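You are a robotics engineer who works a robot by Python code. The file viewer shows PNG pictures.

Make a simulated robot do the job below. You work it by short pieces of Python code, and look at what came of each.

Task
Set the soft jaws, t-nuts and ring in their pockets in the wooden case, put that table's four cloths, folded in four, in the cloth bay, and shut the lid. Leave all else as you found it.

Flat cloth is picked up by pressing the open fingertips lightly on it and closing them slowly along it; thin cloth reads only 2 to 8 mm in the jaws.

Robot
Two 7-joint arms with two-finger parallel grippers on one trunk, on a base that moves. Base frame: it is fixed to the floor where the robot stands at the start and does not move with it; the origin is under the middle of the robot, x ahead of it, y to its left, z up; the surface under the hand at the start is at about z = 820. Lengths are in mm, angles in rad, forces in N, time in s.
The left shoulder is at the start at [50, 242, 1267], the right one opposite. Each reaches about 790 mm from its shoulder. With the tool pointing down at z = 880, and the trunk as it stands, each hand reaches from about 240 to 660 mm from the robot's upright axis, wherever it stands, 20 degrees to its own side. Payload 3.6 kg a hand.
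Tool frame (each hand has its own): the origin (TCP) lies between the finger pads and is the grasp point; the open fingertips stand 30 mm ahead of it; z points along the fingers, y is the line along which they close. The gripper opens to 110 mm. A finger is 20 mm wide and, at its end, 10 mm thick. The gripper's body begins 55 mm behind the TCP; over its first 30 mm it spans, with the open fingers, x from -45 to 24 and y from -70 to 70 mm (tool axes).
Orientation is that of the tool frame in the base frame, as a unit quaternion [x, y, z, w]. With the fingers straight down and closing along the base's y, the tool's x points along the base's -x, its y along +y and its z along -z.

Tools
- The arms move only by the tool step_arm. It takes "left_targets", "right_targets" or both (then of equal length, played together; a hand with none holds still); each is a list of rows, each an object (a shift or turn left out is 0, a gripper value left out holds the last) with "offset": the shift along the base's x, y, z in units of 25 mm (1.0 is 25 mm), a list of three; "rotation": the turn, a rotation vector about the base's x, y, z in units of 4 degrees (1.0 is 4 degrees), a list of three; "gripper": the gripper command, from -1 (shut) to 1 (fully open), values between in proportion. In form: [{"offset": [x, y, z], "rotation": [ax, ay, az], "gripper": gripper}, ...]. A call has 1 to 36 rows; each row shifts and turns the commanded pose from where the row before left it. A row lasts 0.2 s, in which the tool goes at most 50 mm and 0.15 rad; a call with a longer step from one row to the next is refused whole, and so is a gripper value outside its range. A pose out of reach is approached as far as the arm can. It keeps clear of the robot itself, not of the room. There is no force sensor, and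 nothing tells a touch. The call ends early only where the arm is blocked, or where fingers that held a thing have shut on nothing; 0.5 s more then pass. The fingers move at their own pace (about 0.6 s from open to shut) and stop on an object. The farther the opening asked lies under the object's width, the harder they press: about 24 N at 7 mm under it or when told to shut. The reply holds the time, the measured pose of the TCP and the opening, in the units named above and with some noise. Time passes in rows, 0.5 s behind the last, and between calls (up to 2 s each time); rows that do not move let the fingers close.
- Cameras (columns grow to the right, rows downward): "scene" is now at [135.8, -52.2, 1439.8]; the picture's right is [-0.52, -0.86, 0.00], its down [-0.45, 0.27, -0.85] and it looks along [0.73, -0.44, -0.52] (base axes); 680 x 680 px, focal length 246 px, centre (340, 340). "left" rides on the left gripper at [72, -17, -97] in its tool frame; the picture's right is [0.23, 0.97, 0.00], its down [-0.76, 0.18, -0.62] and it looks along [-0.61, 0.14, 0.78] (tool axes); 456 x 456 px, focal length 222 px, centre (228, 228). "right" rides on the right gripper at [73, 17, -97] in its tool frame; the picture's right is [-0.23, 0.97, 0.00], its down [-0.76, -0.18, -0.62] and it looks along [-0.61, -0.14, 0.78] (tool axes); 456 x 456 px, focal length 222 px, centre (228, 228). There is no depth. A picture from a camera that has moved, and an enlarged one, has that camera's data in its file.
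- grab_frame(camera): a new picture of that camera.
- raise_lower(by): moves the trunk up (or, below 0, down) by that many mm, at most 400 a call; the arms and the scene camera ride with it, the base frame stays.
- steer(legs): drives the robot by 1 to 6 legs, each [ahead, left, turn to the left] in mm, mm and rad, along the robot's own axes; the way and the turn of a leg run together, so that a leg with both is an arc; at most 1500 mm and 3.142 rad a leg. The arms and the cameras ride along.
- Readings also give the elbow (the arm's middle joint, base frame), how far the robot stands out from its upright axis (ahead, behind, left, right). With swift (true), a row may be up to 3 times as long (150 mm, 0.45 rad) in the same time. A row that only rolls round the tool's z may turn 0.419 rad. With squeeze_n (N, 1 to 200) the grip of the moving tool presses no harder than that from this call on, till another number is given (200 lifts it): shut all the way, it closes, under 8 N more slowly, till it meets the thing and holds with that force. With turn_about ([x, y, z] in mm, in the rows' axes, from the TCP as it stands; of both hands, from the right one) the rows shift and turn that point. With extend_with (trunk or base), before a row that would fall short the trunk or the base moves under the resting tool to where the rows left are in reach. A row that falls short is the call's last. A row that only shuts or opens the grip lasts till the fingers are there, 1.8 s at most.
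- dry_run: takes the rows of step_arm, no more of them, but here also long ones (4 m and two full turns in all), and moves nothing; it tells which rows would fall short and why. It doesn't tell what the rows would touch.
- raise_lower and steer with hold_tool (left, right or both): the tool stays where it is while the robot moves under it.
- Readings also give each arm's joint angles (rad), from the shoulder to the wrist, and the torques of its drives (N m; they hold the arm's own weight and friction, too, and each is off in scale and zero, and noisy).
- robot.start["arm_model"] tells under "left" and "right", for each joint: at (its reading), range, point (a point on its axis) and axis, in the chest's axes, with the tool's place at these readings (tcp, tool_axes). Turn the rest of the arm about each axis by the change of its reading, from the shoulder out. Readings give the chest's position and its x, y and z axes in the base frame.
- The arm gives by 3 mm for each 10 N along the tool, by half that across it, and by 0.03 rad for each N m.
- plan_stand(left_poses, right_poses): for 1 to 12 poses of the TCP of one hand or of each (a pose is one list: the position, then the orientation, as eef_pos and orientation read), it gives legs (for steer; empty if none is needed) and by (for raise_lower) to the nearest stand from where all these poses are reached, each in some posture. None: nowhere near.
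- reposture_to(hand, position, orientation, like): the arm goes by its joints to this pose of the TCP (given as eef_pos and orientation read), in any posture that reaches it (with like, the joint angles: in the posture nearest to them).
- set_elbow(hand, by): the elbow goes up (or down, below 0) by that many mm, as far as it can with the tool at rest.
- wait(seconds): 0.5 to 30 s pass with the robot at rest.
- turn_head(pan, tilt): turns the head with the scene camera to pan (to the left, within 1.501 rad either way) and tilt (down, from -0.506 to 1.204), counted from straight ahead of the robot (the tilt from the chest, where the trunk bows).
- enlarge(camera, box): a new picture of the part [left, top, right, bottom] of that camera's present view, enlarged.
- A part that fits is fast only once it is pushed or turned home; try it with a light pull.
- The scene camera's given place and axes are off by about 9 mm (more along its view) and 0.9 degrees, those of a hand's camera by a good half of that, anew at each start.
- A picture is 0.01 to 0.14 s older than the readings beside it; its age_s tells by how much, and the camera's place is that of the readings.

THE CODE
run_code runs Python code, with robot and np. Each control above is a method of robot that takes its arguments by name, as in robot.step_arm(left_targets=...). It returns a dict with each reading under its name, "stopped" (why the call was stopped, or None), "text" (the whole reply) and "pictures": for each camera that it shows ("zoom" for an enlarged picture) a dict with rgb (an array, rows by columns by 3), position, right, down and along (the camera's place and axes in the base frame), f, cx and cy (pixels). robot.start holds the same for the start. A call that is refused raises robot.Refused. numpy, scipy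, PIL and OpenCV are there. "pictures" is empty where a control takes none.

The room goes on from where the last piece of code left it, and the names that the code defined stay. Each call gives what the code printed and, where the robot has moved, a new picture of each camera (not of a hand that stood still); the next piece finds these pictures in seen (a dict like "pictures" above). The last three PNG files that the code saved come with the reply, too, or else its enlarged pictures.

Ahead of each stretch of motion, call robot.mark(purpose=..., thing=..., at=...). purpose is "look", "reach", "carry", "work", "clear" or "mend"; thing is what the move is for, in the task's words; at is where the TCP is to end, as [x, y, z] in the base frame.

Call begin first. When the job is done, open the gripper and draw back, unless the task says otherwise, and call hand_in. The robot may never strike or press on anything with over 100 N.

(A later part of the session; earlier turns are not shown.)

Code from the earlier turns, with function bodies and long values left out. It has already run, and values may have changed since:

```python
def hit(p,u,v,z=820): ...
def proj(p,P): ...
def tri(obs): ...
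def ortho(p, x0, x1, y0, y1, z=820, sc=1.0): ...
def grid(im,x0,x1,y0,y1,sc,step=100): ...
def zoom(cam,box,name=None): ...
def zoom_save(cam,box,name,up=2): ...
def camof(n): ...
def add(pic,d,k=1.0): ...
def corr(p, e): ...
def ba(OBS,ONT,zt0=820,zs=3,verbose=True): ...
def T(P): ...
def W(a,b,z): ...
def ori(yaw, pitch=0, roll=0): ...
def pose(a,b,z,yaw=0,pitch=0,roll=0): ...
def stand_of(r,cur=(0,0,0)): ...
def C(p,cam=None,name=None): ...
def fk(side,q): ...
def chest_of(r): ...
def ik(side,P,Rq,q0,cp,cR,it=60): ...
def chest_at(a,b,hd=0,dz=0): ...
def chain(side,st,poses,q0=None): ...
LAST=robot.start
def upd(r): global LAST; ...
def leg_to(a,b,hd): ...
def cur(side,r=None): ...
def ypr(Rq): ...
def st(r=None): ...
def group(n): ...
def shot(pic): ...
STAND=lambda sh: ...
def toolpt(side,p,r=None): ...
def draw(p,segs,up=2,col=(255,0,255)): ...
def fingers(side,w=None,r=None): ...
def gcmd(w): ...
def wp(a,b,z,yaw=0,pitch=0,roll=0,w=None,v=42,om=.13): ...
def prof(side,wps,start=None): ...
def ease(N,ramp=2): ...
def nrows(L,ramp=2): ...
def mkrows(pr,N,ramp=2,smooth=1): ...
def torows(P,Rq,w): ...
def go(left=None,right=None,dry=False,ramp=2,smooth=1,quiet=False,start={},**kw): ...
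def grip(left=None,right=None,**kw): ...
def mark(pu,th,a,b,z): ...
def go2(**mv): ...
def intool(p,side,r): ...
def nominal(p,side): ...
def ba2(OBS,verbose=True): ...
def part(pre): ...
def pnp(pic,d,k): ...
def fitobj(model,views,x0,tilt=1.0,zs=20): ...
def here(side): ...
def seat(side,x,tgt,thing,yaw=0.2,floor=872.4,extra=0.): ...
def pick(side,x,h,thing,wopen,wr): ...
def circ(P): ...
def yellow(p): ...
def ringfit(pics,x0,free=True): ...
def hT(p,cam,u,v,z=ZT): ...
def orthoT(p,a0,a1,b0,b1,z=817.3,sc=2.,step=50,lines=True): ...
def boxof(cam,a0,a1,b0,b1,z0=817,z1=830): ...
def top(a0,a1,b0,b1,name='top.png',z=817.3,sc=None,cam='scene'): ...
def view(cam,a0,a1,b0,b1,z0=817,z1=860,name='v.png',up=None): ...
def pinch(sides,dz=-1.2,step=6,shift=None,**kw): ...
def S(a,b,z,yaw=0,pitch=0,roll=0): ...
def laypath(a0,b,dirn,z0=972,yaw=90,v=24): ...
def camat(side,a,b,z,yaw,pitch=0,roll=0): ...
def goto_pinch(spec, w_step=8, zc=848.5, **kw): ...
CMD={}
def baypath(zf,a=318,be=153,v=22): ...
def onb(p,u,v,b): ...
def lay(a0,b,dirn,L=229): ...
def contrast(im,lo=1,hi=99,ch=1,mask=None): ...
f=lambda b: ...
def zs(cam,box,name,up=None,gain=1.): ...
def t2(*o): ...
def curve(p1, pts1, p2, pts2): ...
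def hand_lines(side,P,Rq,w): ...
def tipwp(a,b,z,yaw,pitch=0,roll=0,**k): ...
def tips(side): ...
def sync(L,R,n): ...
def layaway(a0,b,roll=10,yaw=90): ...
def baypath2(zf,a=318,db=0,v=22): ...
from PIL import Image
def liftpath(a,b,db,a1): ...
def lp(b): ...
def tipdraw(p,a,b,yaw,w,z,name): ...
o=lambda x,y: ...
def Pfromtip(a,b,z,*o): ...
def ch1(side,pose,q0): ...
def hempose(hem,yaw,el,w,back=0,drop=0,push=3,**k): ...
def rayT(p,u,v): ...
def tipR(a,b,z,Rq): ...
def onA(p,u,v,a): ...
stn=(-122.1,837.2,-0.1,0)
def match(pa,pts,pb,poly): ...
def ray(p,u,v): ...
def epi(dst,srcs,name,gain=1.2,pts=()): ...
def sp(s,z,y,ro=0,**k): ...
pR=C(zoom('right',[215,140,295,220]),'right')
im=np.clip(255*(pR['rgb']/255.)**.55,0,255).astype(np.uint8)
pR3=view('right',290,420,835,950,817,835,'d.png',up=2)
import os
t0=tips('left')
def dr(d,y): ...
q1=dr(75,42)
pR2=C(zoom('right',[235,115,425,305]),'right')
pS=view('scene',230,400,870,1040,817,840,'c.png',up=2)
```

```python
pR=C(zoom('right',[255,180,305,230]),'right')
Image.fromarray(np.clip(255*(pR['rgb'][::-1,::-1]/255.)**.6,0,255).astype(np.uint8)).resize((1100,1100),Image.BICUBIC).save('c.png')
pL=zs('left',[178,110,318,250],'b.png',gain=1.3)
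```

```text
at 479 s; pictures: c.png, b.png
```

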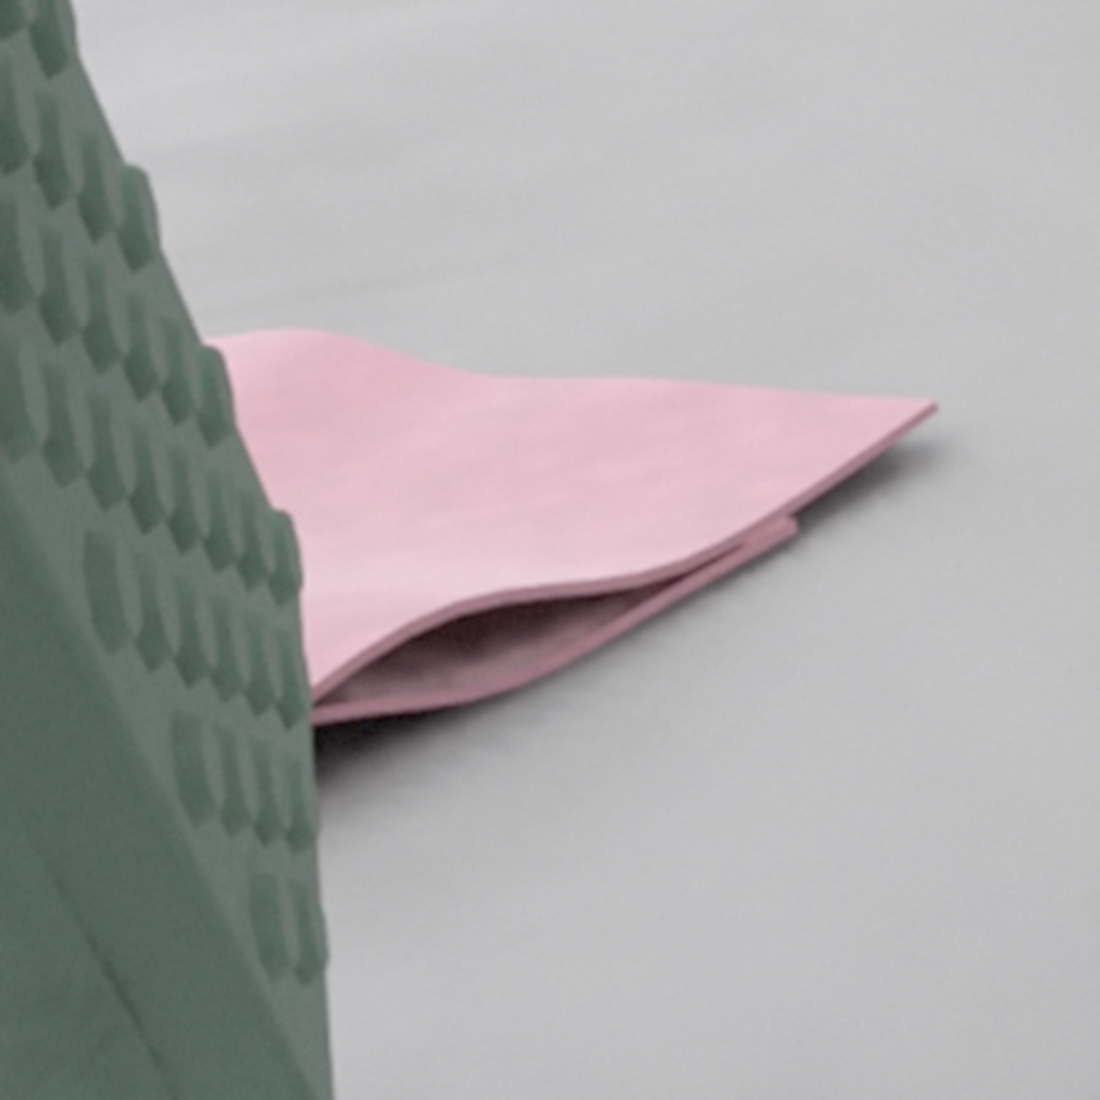

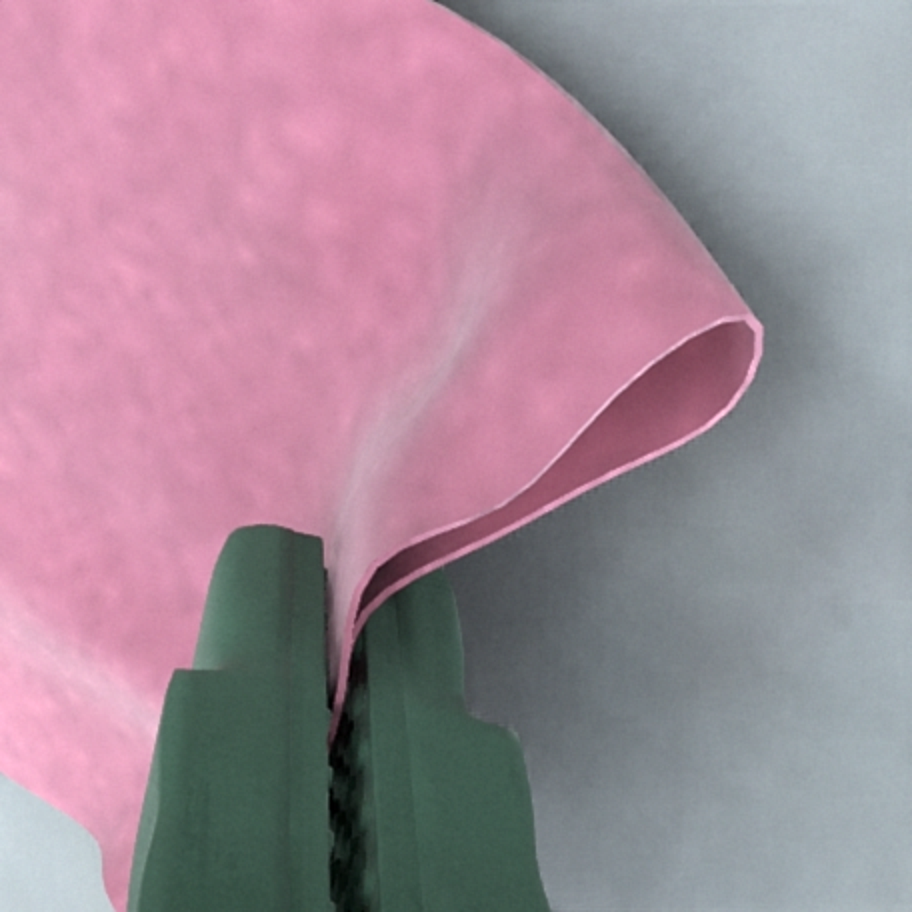

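```python
t0=tips('left');q1=dr(38,38);q2=dr(70,38)
mark('clear','pink cloth',185,1195,930)
grip(left=15)
Lw=[tipwp(q1[0],q1[1],842,38,0,-32,w=15,v=14),tipwp(q2[0]+8,q2[1],862,42,0,-22,w=20,v=25),wp(190,1195,935,60,0,0,w=28,v=30)]
Rw=[wp(340,870,905,65,24,w=84,v=25),wp(257,961,905,36,0,w=84,v=25)]
r=go2(left=Lw,right=Rw)
mark('reach','pink cloth',257,1051,905)
r=upd(robot.steer(legs=[leg_to(-122,927,0)]));st()
p=top(100,420,870,1230,'a.png')
pS=view('scene',100,420,870,1230,817,860,'b.png',up=2)
```

```text
grip 15.5 83.5 None
10 rows
t 482.3 stopped None | base [-122.1   837.17] -0.1 chest z 1266.0
  left [ 189.36 1195.92  935.2 ] ypr [60.24 -0.11 -0.33] w 27.5 q [1.44, 1.42, -1.87, 2.24, -2.33, 1.41, -1.6] elb [   1.61 1385.73 1240.  ] tq [9.6, 2.6, 6.8, 3.6, -0.0, -0.1, -0.3]
  right [256.98 961.03 905.4 ] ypr [36.    0.46 -0.05] w 83.5 q [0.74, -0.29, -1.01, 1.28, 1.28, -2.34, 1.35] elb [ 118.52  710.84 1041.2 ] tq [11.1, -9.0, 2.9, 4.5, -0.0, -0.1, 0.1]
t 484.4 stopped None | base [-121.14  931.8 ] 0.1 chest z 1267.1
  left [ 188.92 1285.62  935.6 ] ypr [60.24  0.18 -0.18] w 27.5 q [1.44, 1.41, -1.87, 2.24, -2.34, 1.41, -1.59] elb [   2.65 1476.05 1241.  ] tq [9.6, 2.1, 6.2, 3.2, -0.0, 0.0, -0.2]
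  right [ 257.15 1051.63  905.5 ] ypr [36.11  0.44 -0.17] w 83.5 q [0.81, -0.25, -1.11, 1.28, 1.36, -2.26, 1.38] elb [ 134.89  792.87 1053.1 ] tq [11.4, -7.7, 3.9, 4.9, -0.0, 0.1, -0.0]
at 484 s; pictures: scene, right, left, a.png, b.png
```

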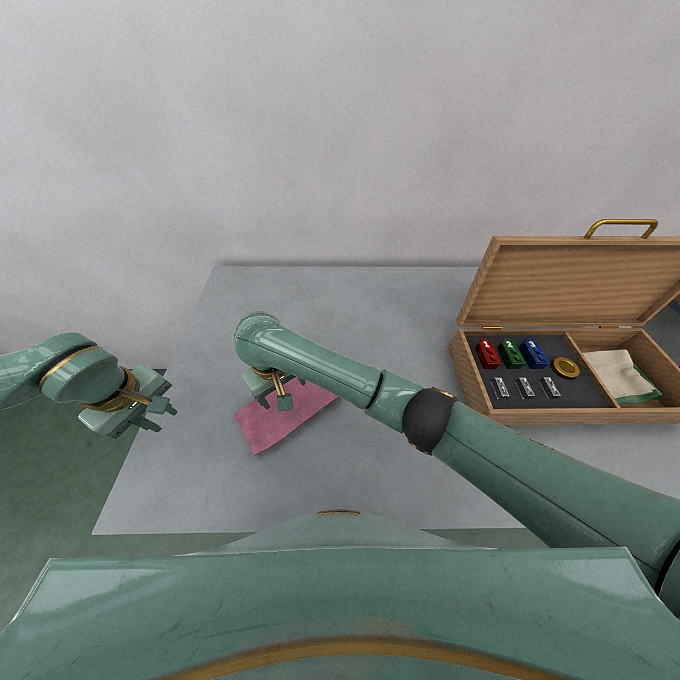

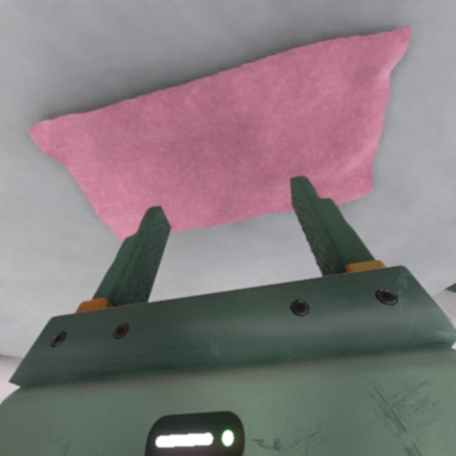

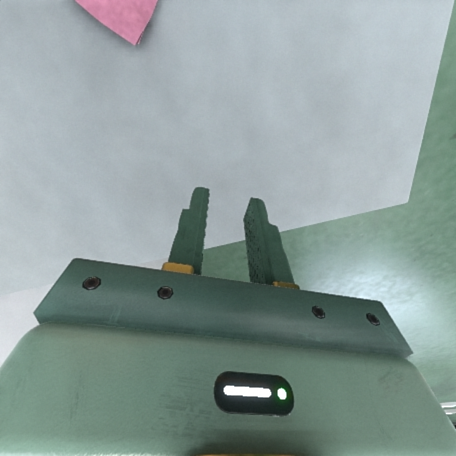

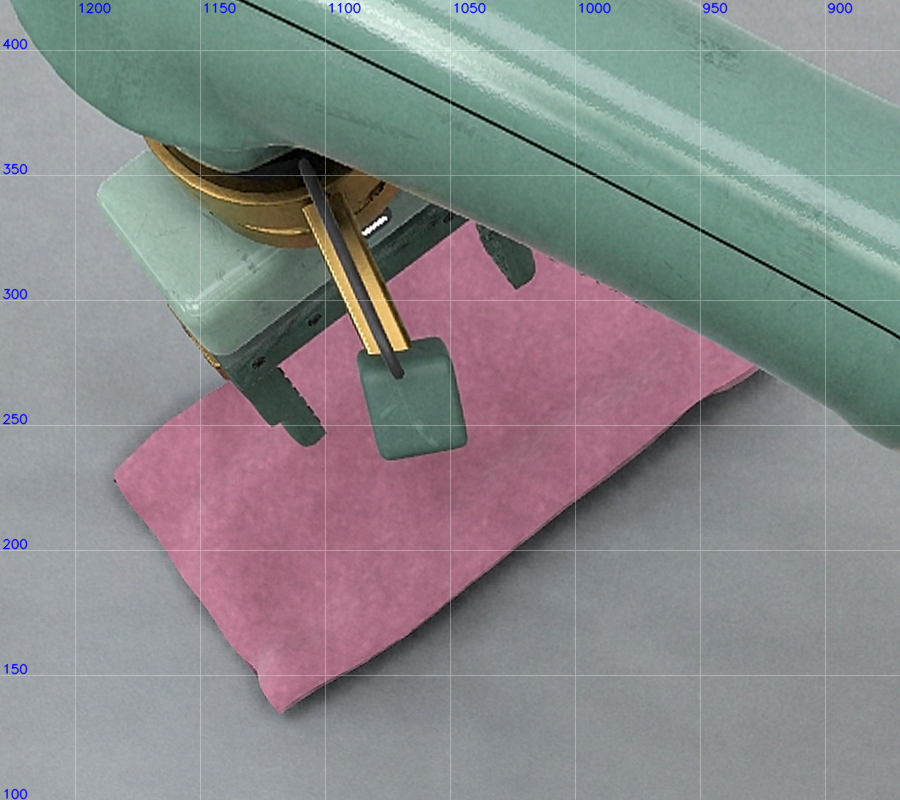

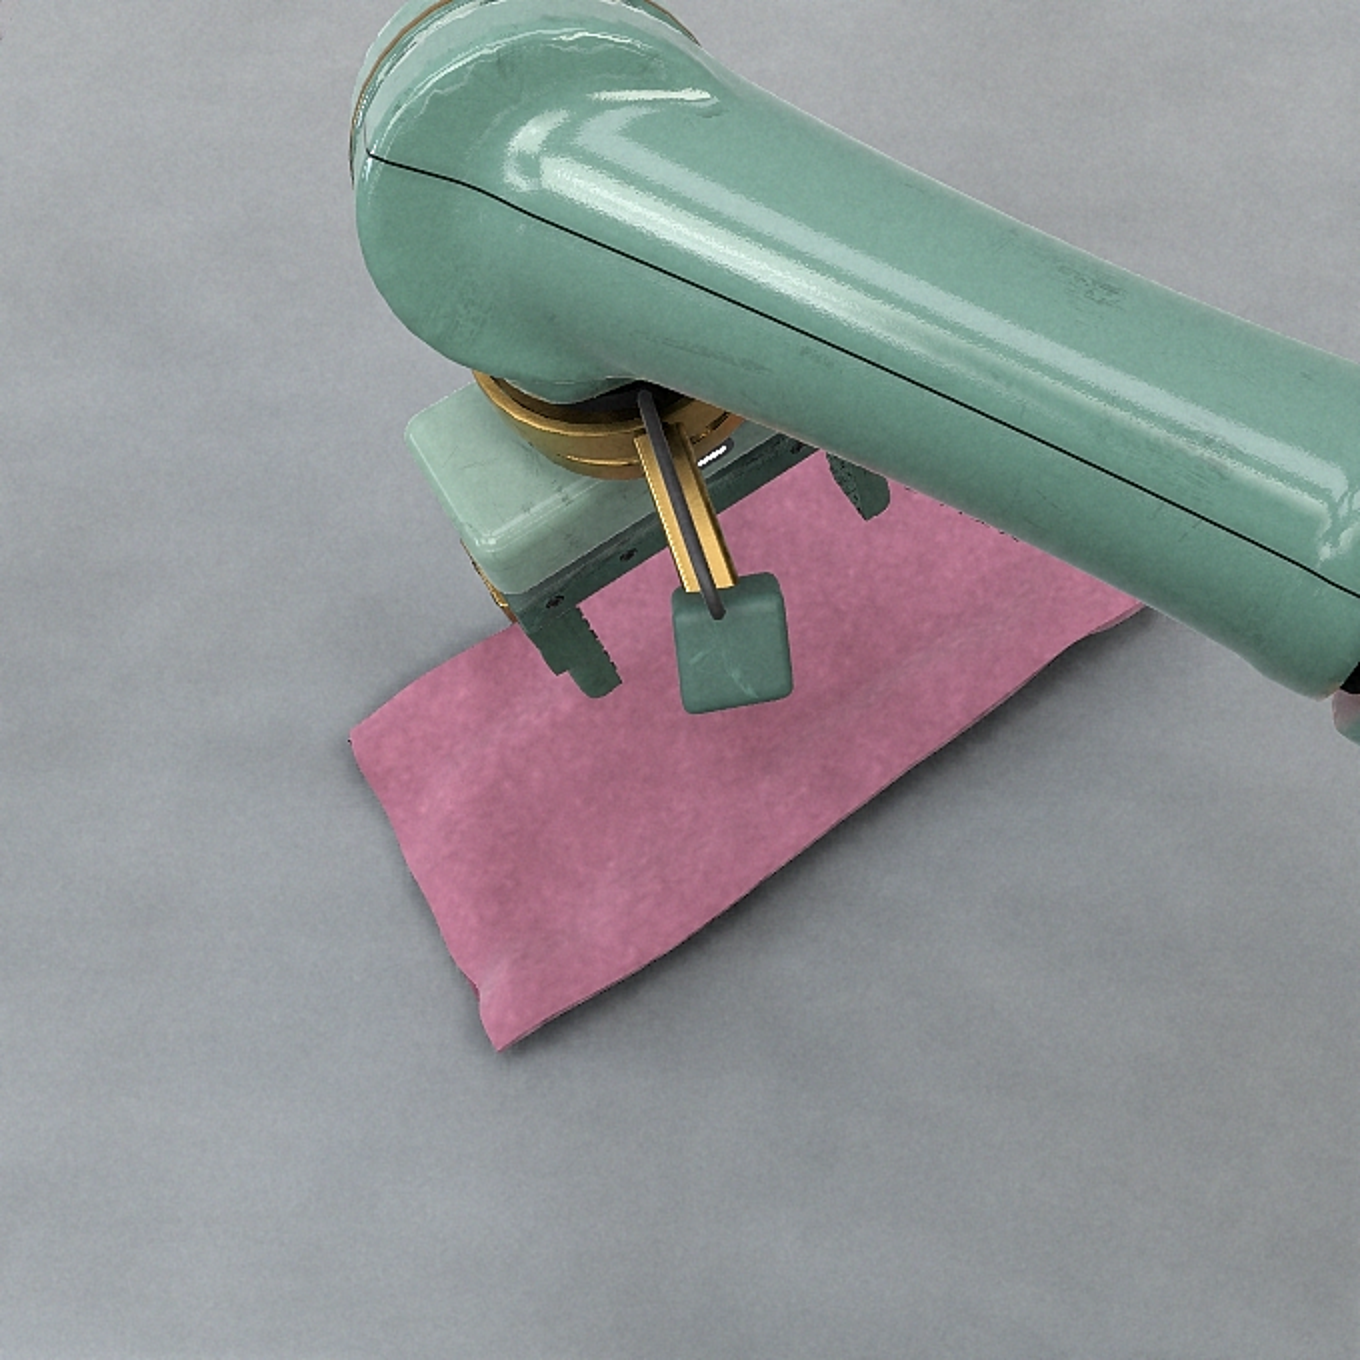

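```python
pR=zs('right',[0,0,456,456],'c.png')
Image.fromarray(orthoT(pR,100,420,870,1230,820,2.5)).save('a.png')
pL=zs('left',[60,0,180,120],'b.png',gain=1.2)
```

```text
at 484 s; pictures: c.png, a.png, b.png
```

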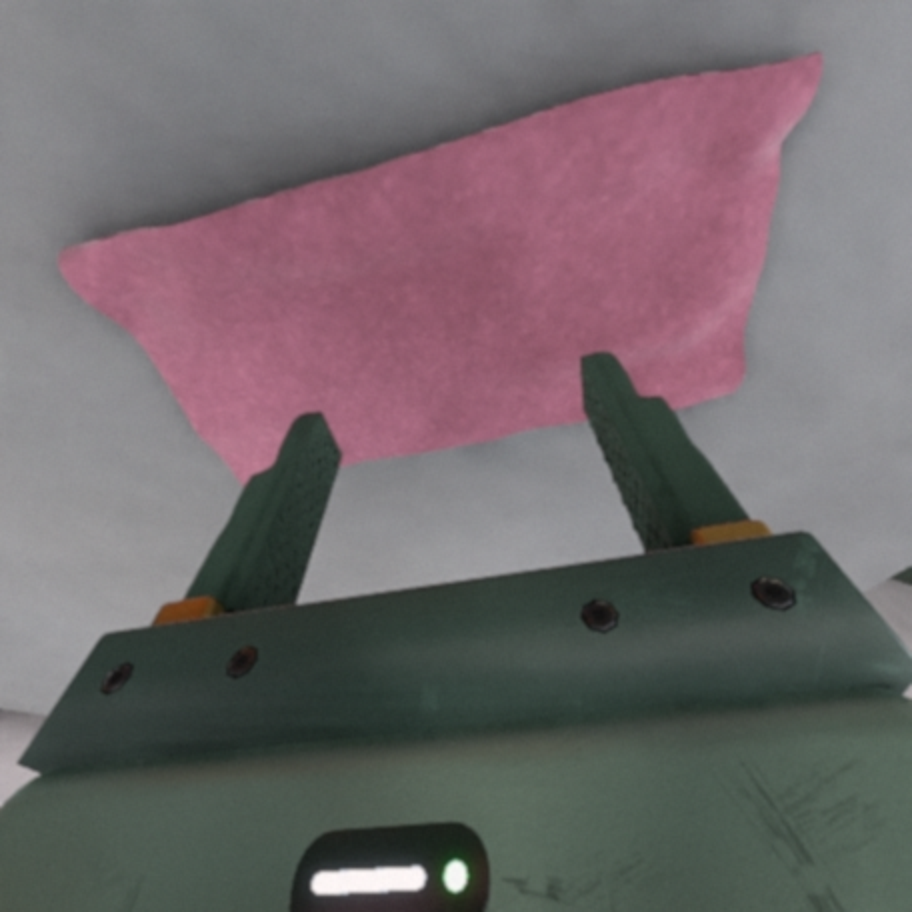

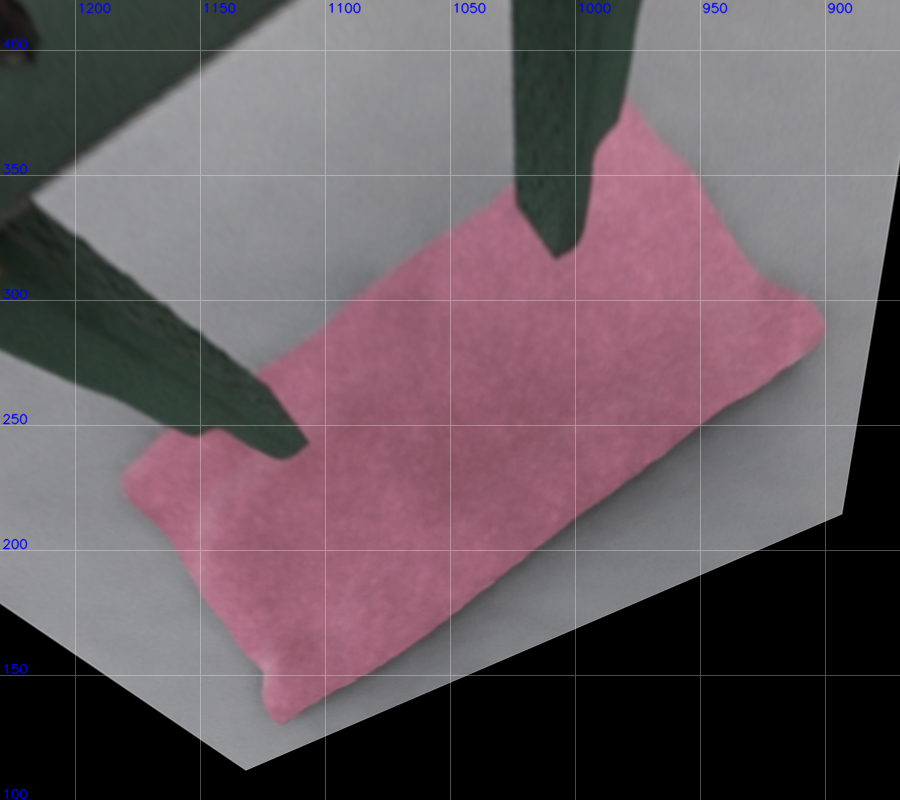

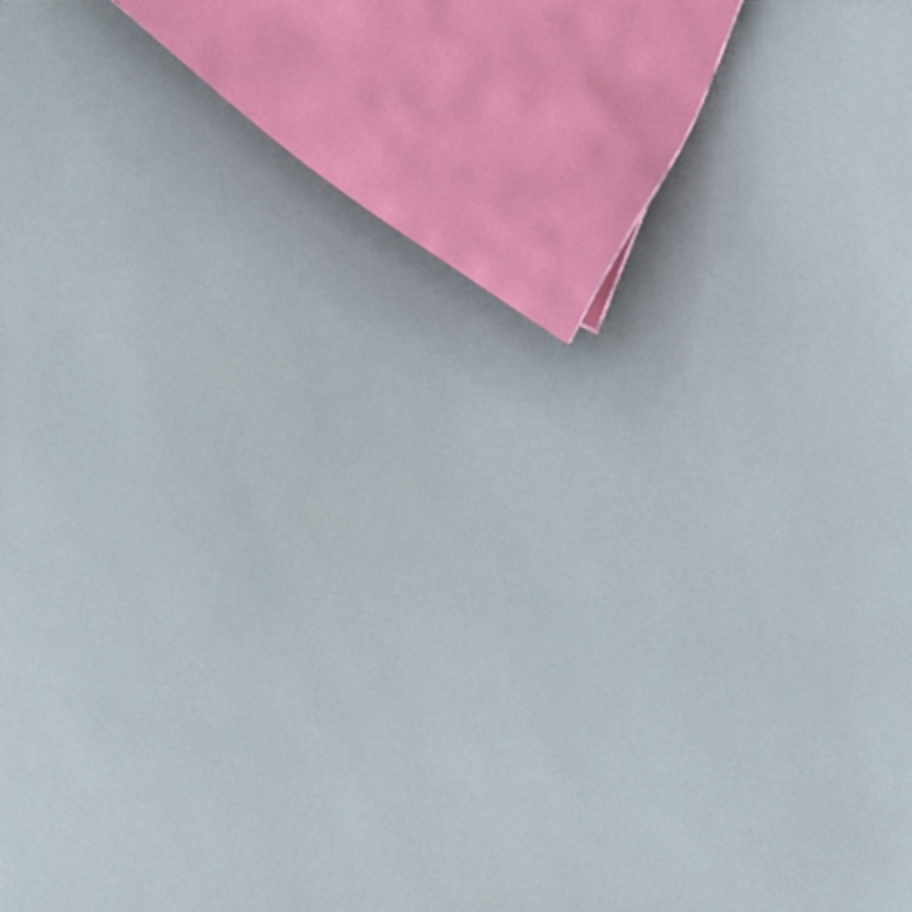

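```python
mark('reach','pink cloth',255,1048.5,846.5)
r=goto_pinch(dict(right=(255,1048.5,36.5)),w_step=8,zc=846.5)
pR=zs('right',[48,0,408,360],'c.png',gain=1.15)
p=top(100,420,870,1230,'a.png')
```

```text
t 494.2 stopped None | base [-121.15  931.58] 0.1 chest z 1267.1
  left [ 188.4 1286.6  935.5] ypr [60.24  0.07 -0.15] w 27.5 q [1.44, 1.41, -1.87, 2.24, -2.34, 1.41, -1.59] elb [   2.65 1476.05 1241.  ] tq [9.1, 2.3, 6.3, 3.1, 0.1, -0.1, -0.2]
  right [ 254.81 1050.21  849.3 ] ypr [36.57 -0.23  0.03] w 4.2 q [0.77, -0.25, -1.16, 1.14, 1.2, -2.02, 1.19] elb [ 124.14  791.59 1042.9 ] tq [8.9, -5.6, 2.5, 2.9, -0.1, 0.1, -0.0]
at 494 s; pictures: scene, right, c.png, a.png
```

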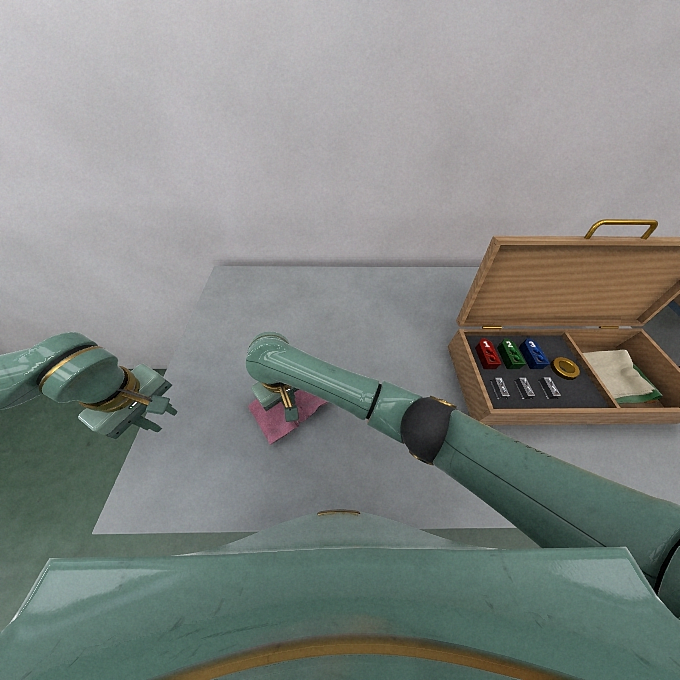

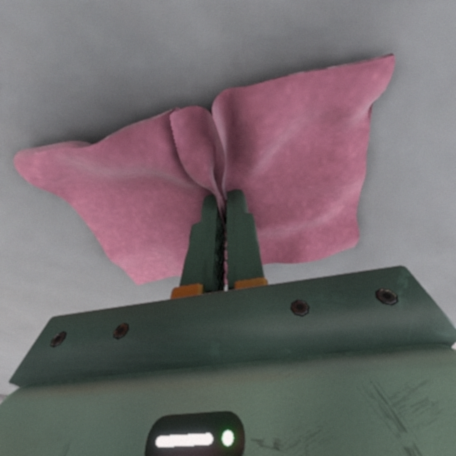

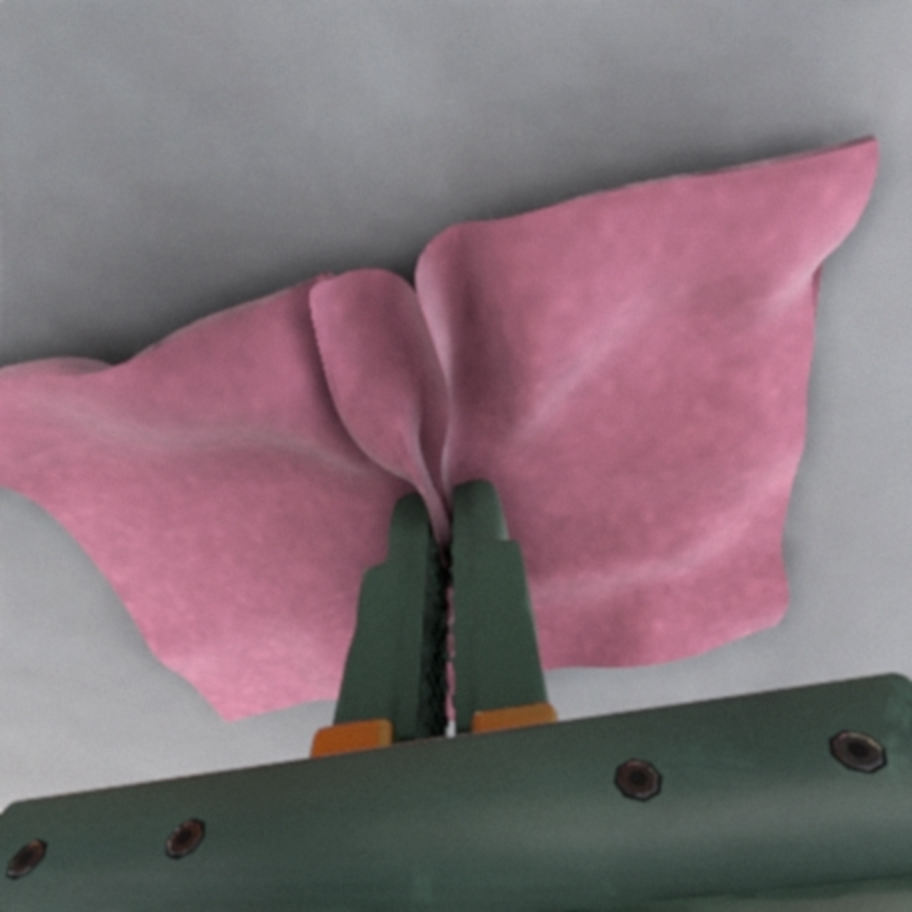

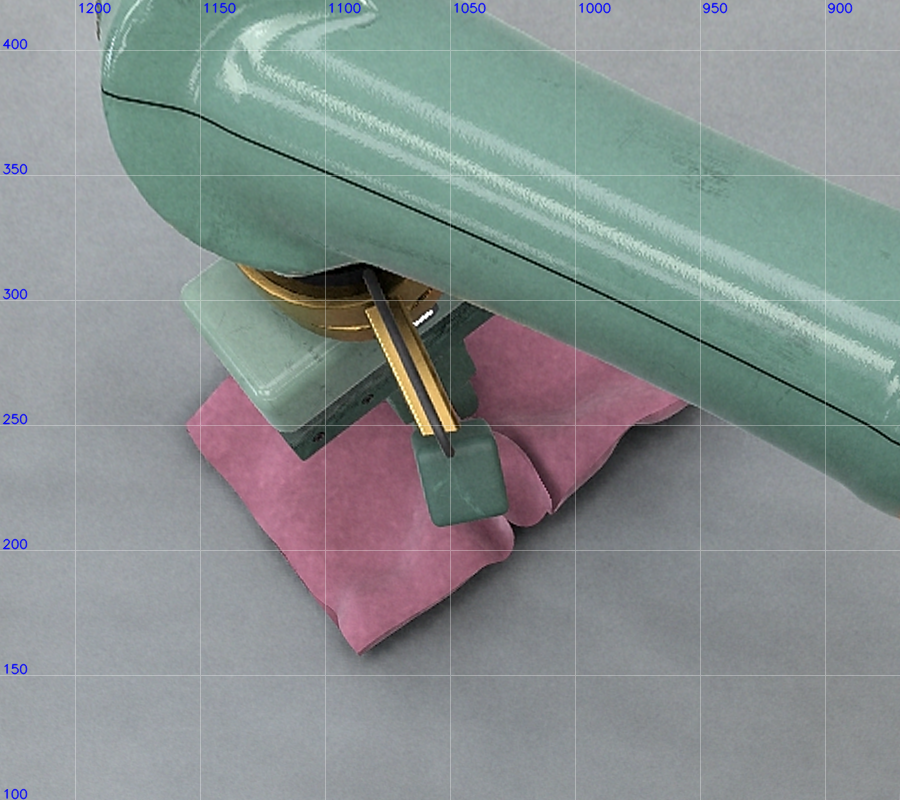

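```python
print([np.round(T(hit(pR,u/2,v/2,820))[:2]).tolist() for u,v in [(785,620),(228,720),(803,440),(120,595)]])
mark('work','pink cloth',275,1020,1020)
r=go2(right=[wp(255,1048.5,900,36.5,v=14),wp(256,1047,965,36.5,v=18),wp(275,1020,1020,25,v=20)],start=CMD)
pS=view('scene',170,380,900,1140,817,1040,'a.png',up=2)
pR=zs('right',[108,40,348,280],'c.png',gain=1.15)
pL=zs('left',[0,0,228,228],'b.png',gain=1.2)
```

```text
[[247.0, 1155.0], [361.0, 1011.0], [201.0, 1117.0], [316.0, 973.0]]
13 rows
t 497.3 stopped None | base [-121.15  931.58] 0.1 chest z 1267.4
  left [ 188.87 1286.79  935.3 ] ypr [60.24  0.07 -0.15] w 27.5 q [1.44, 1.41, -1.87, 2.24, -2.34, 1.41, -1.59] elb [   2.65 1476.05 1241.  ] tq [9.1, 2.2, 6.4, 3.2, 0.0, -0.1, -0.2]
  right [ 274.99 1020.95 1019.9 ] ypr [24.84 -0.23 -0.34] w 3.8 q [1.21, -0.1, -1.25, 1.48, 1.97, -2.38, 1.89] elb [ 210.07  748.53 1141.  ] tq [13.8, -4.4, 6.9, 2.5, -0.0, 0.0, -0.0]
at 498 s; pictures: scene, right, a.png, c.png, b.png
```

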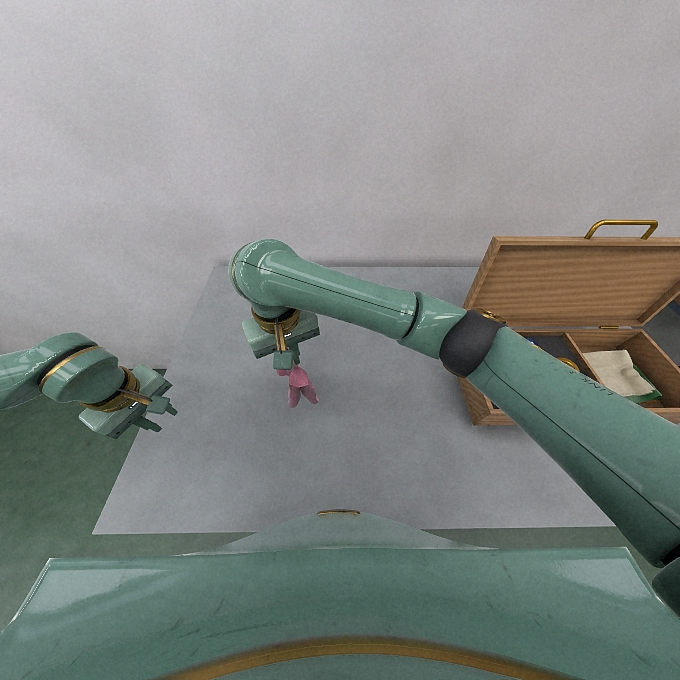

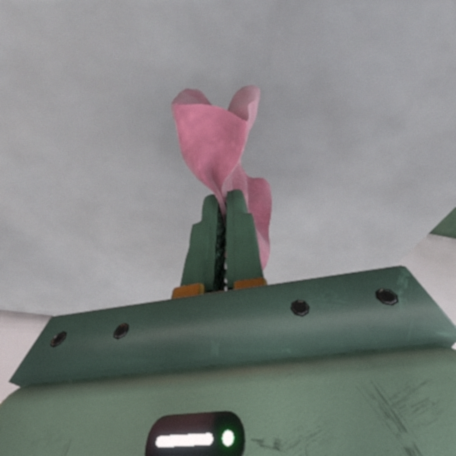

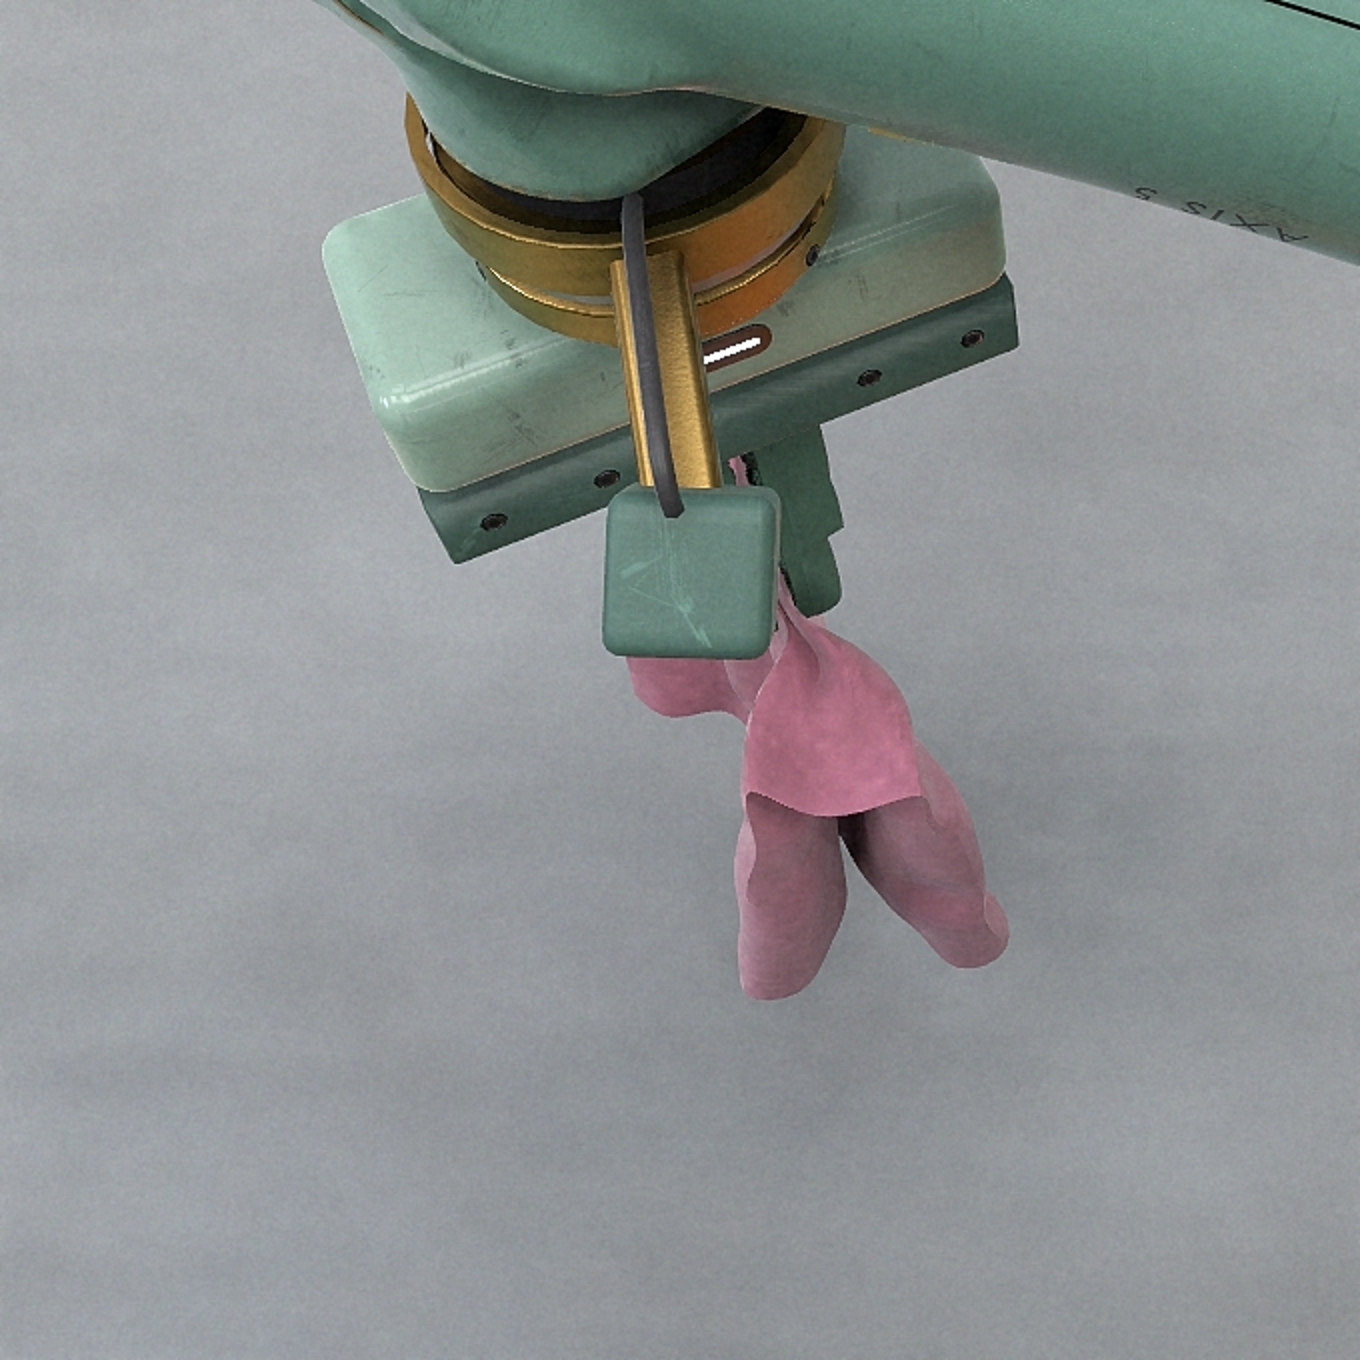

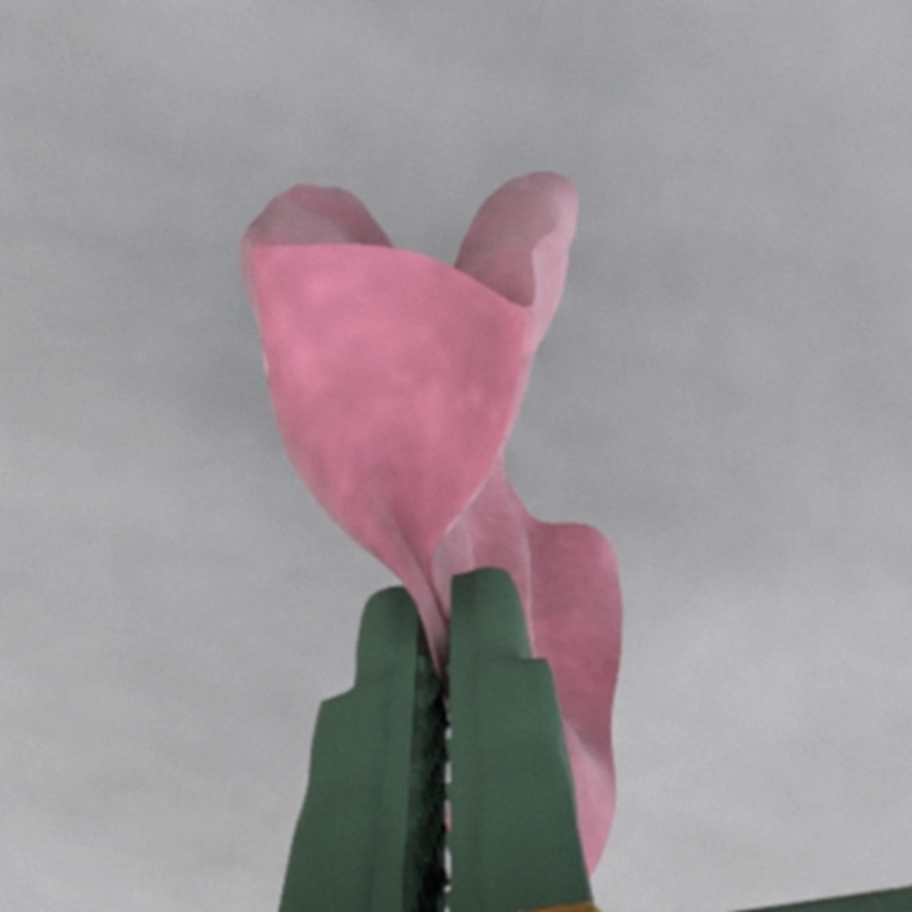

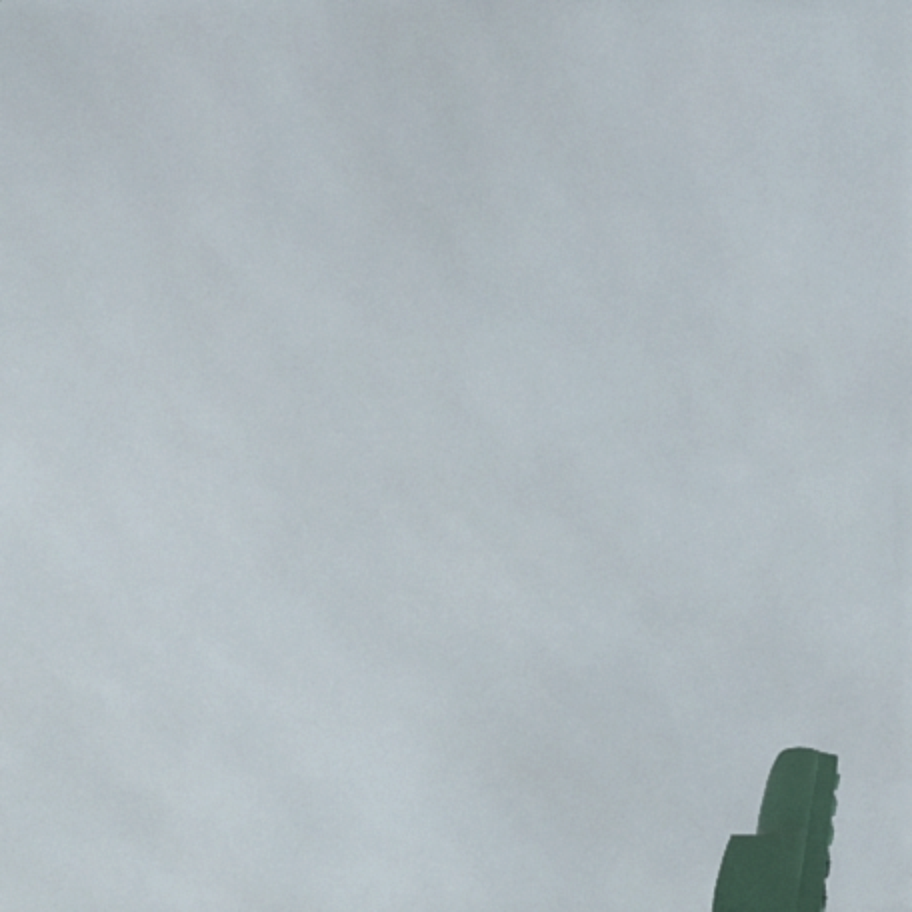

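```python
mark('carry','pink cloth',275,810,1020)
r=upd(robot.steer(legs=[leg_to(-123,720,0)]));st()
pS=view('scene',170,380,690,930,817,1040,'a.png',up=2)
p=top(170,460,80,640,'b.png',z=899)
```

```text
t 500.4 stopped None | base [-127.17  716.81] 0.2 chest z 1267.5
  left [ 188.35 1075.98  934.9 ] ypr [59.99  0.18 -0.18] w 27.5 q [1.44, 1.41, -1.87, 2.24, -2.34, 1.41, -1.59] elb [   2.6  1265.43 1240.9 ] tq [9.1, 2.1, 6.6, 3.4, 0.1, -0.2, -0.3]
  right [ 272.95  810.15 1019.6 ] ypr [24.73 -0.12 -0.11] w 3.8 q [1.2, -0.1, -1.24, 1.48, 1.96, -2.38, 1.89] elb [ 207.68  535.73 1140.2 ] tq [13.9, -4.4, 6.6, 2.6, 0.0, 0.0, 0.1]
at 502 s; pictures: scene, right, left, a.png, b.png
```

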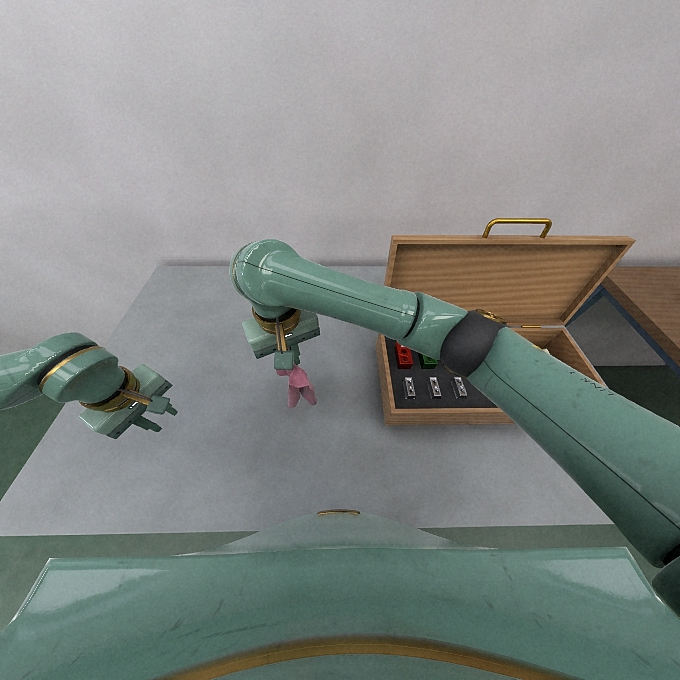

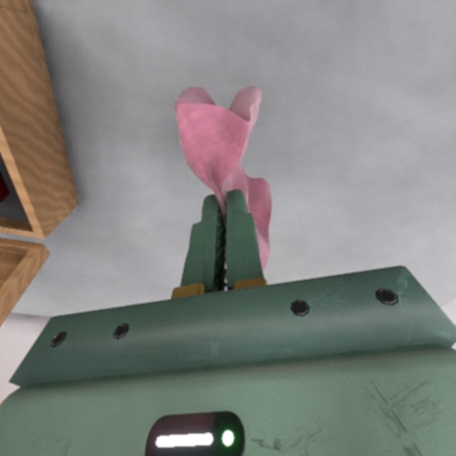

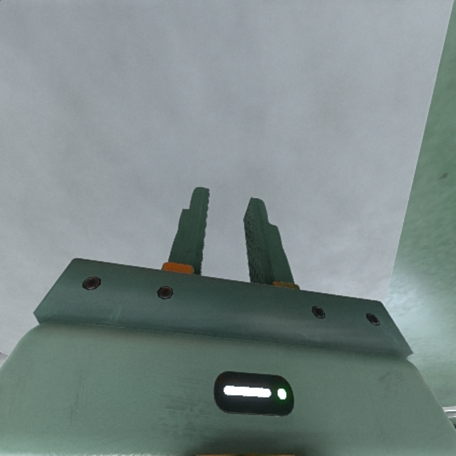

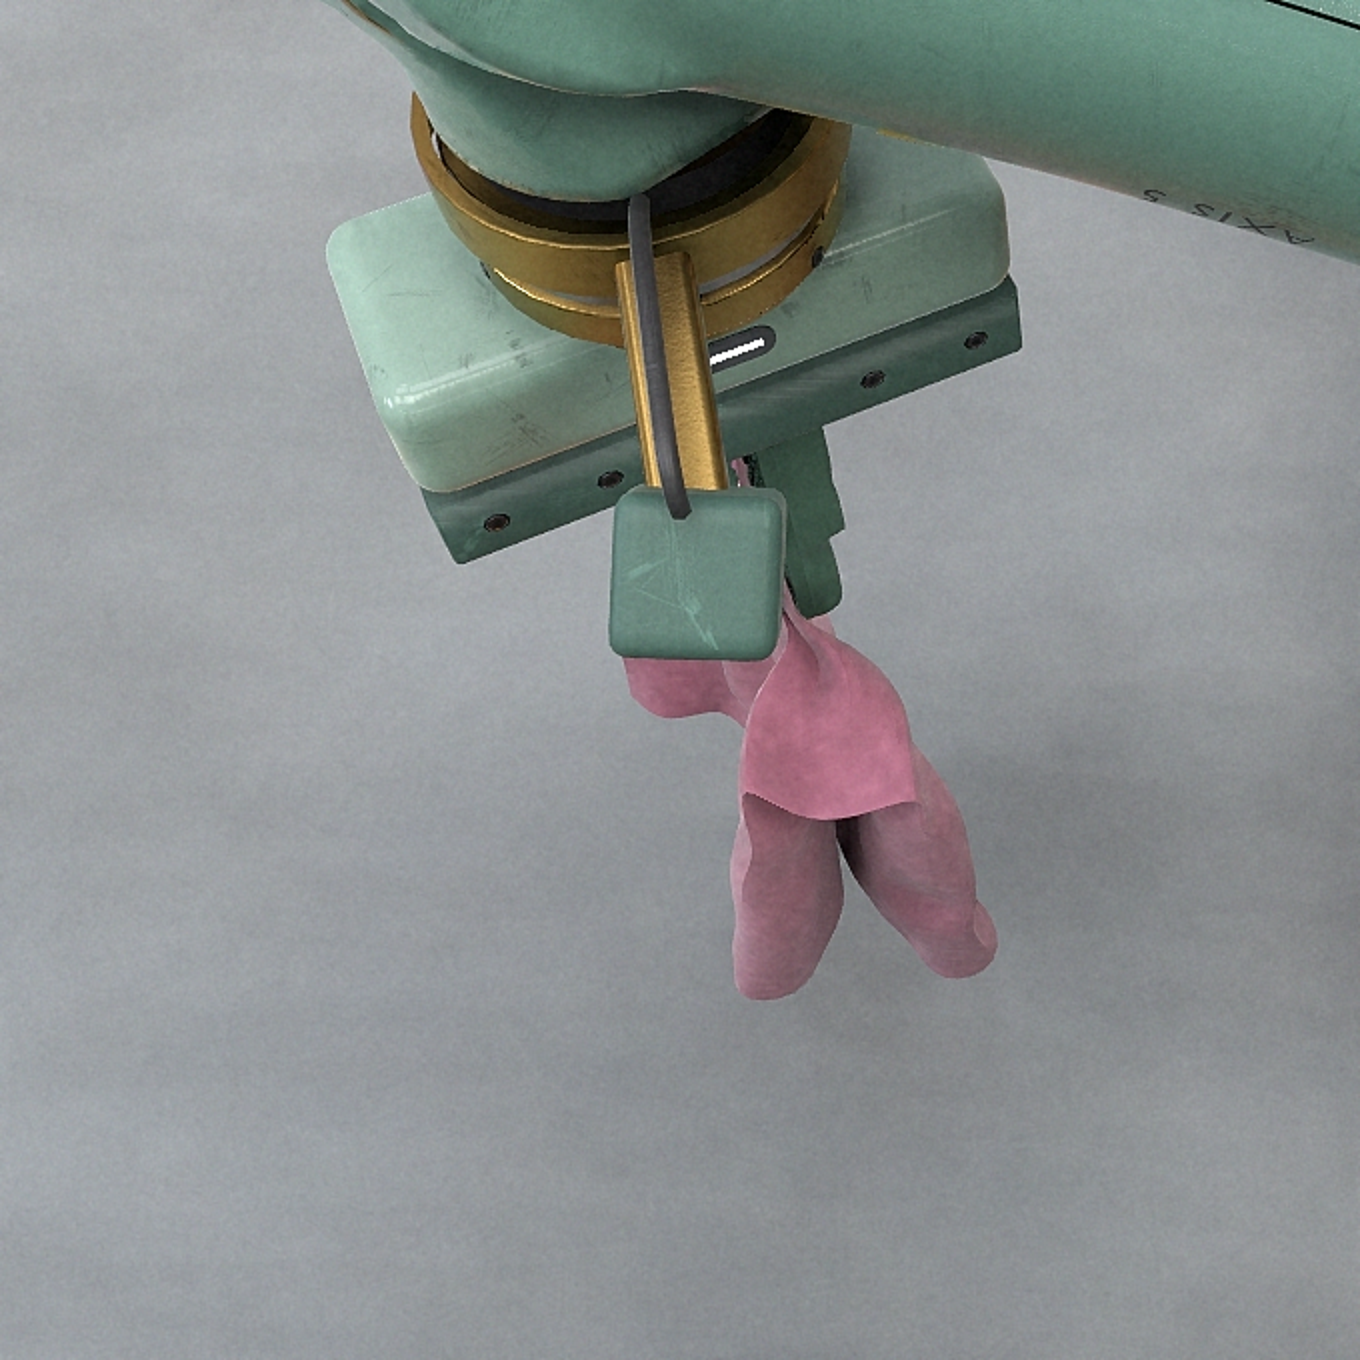

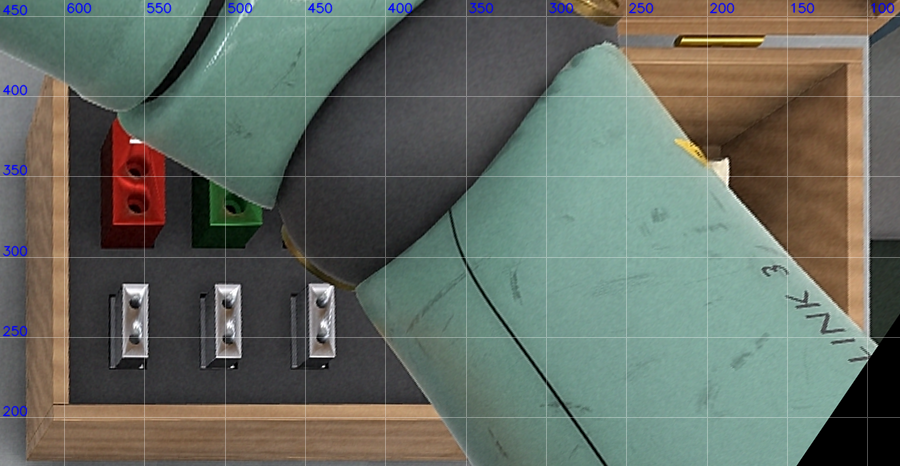

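```python
mark('carry','pink cloth',318,470,1075)
r=go2(right=[wp(305,720,1062,10,v=32),wp(318,600,1080,0,v=36),wp(318,470,1075,0,v=34)])
pS=view('scene',230,400,400,540,930,1090,'a.png',up=2)
pR=zs('right',[108,40,348,280],'c.png',gain=1.15)
p=top(190,440,90,340,'b.png',z=860)
```

```text
13 rows
t 504.9 stopped None | base [-127.11  716.94] 0.2 chest z 1266.9
  left [ 188.23 1075.49  935.2 ] ypr [59.99  0.18 -0.18] w 27.5 q [1.44, 1.41, -1.87, 2.24, -2.34, 1.41, -1.59] elb [   2.02 1266.28 1241.  ] tq [9.0, 1.6, 6.4, 3.0, 0.0, -0.0, -0.2]
  right [ 317.69  469.3  1075.1 ] ypr [ 0.05 -0.16  0.2 ] w 3.5 q [1.23, 0.86, -1.02, 1.92, 2.27, -2.37, 1.85] elb [ 134.88  258.56 1186.9 ] tq [13.2, 1.3, 7.1, 0.9, 0.0, -0.0, 0.0]
at 506 s; pictures: scene, right, a.png, c.png, b.png
```

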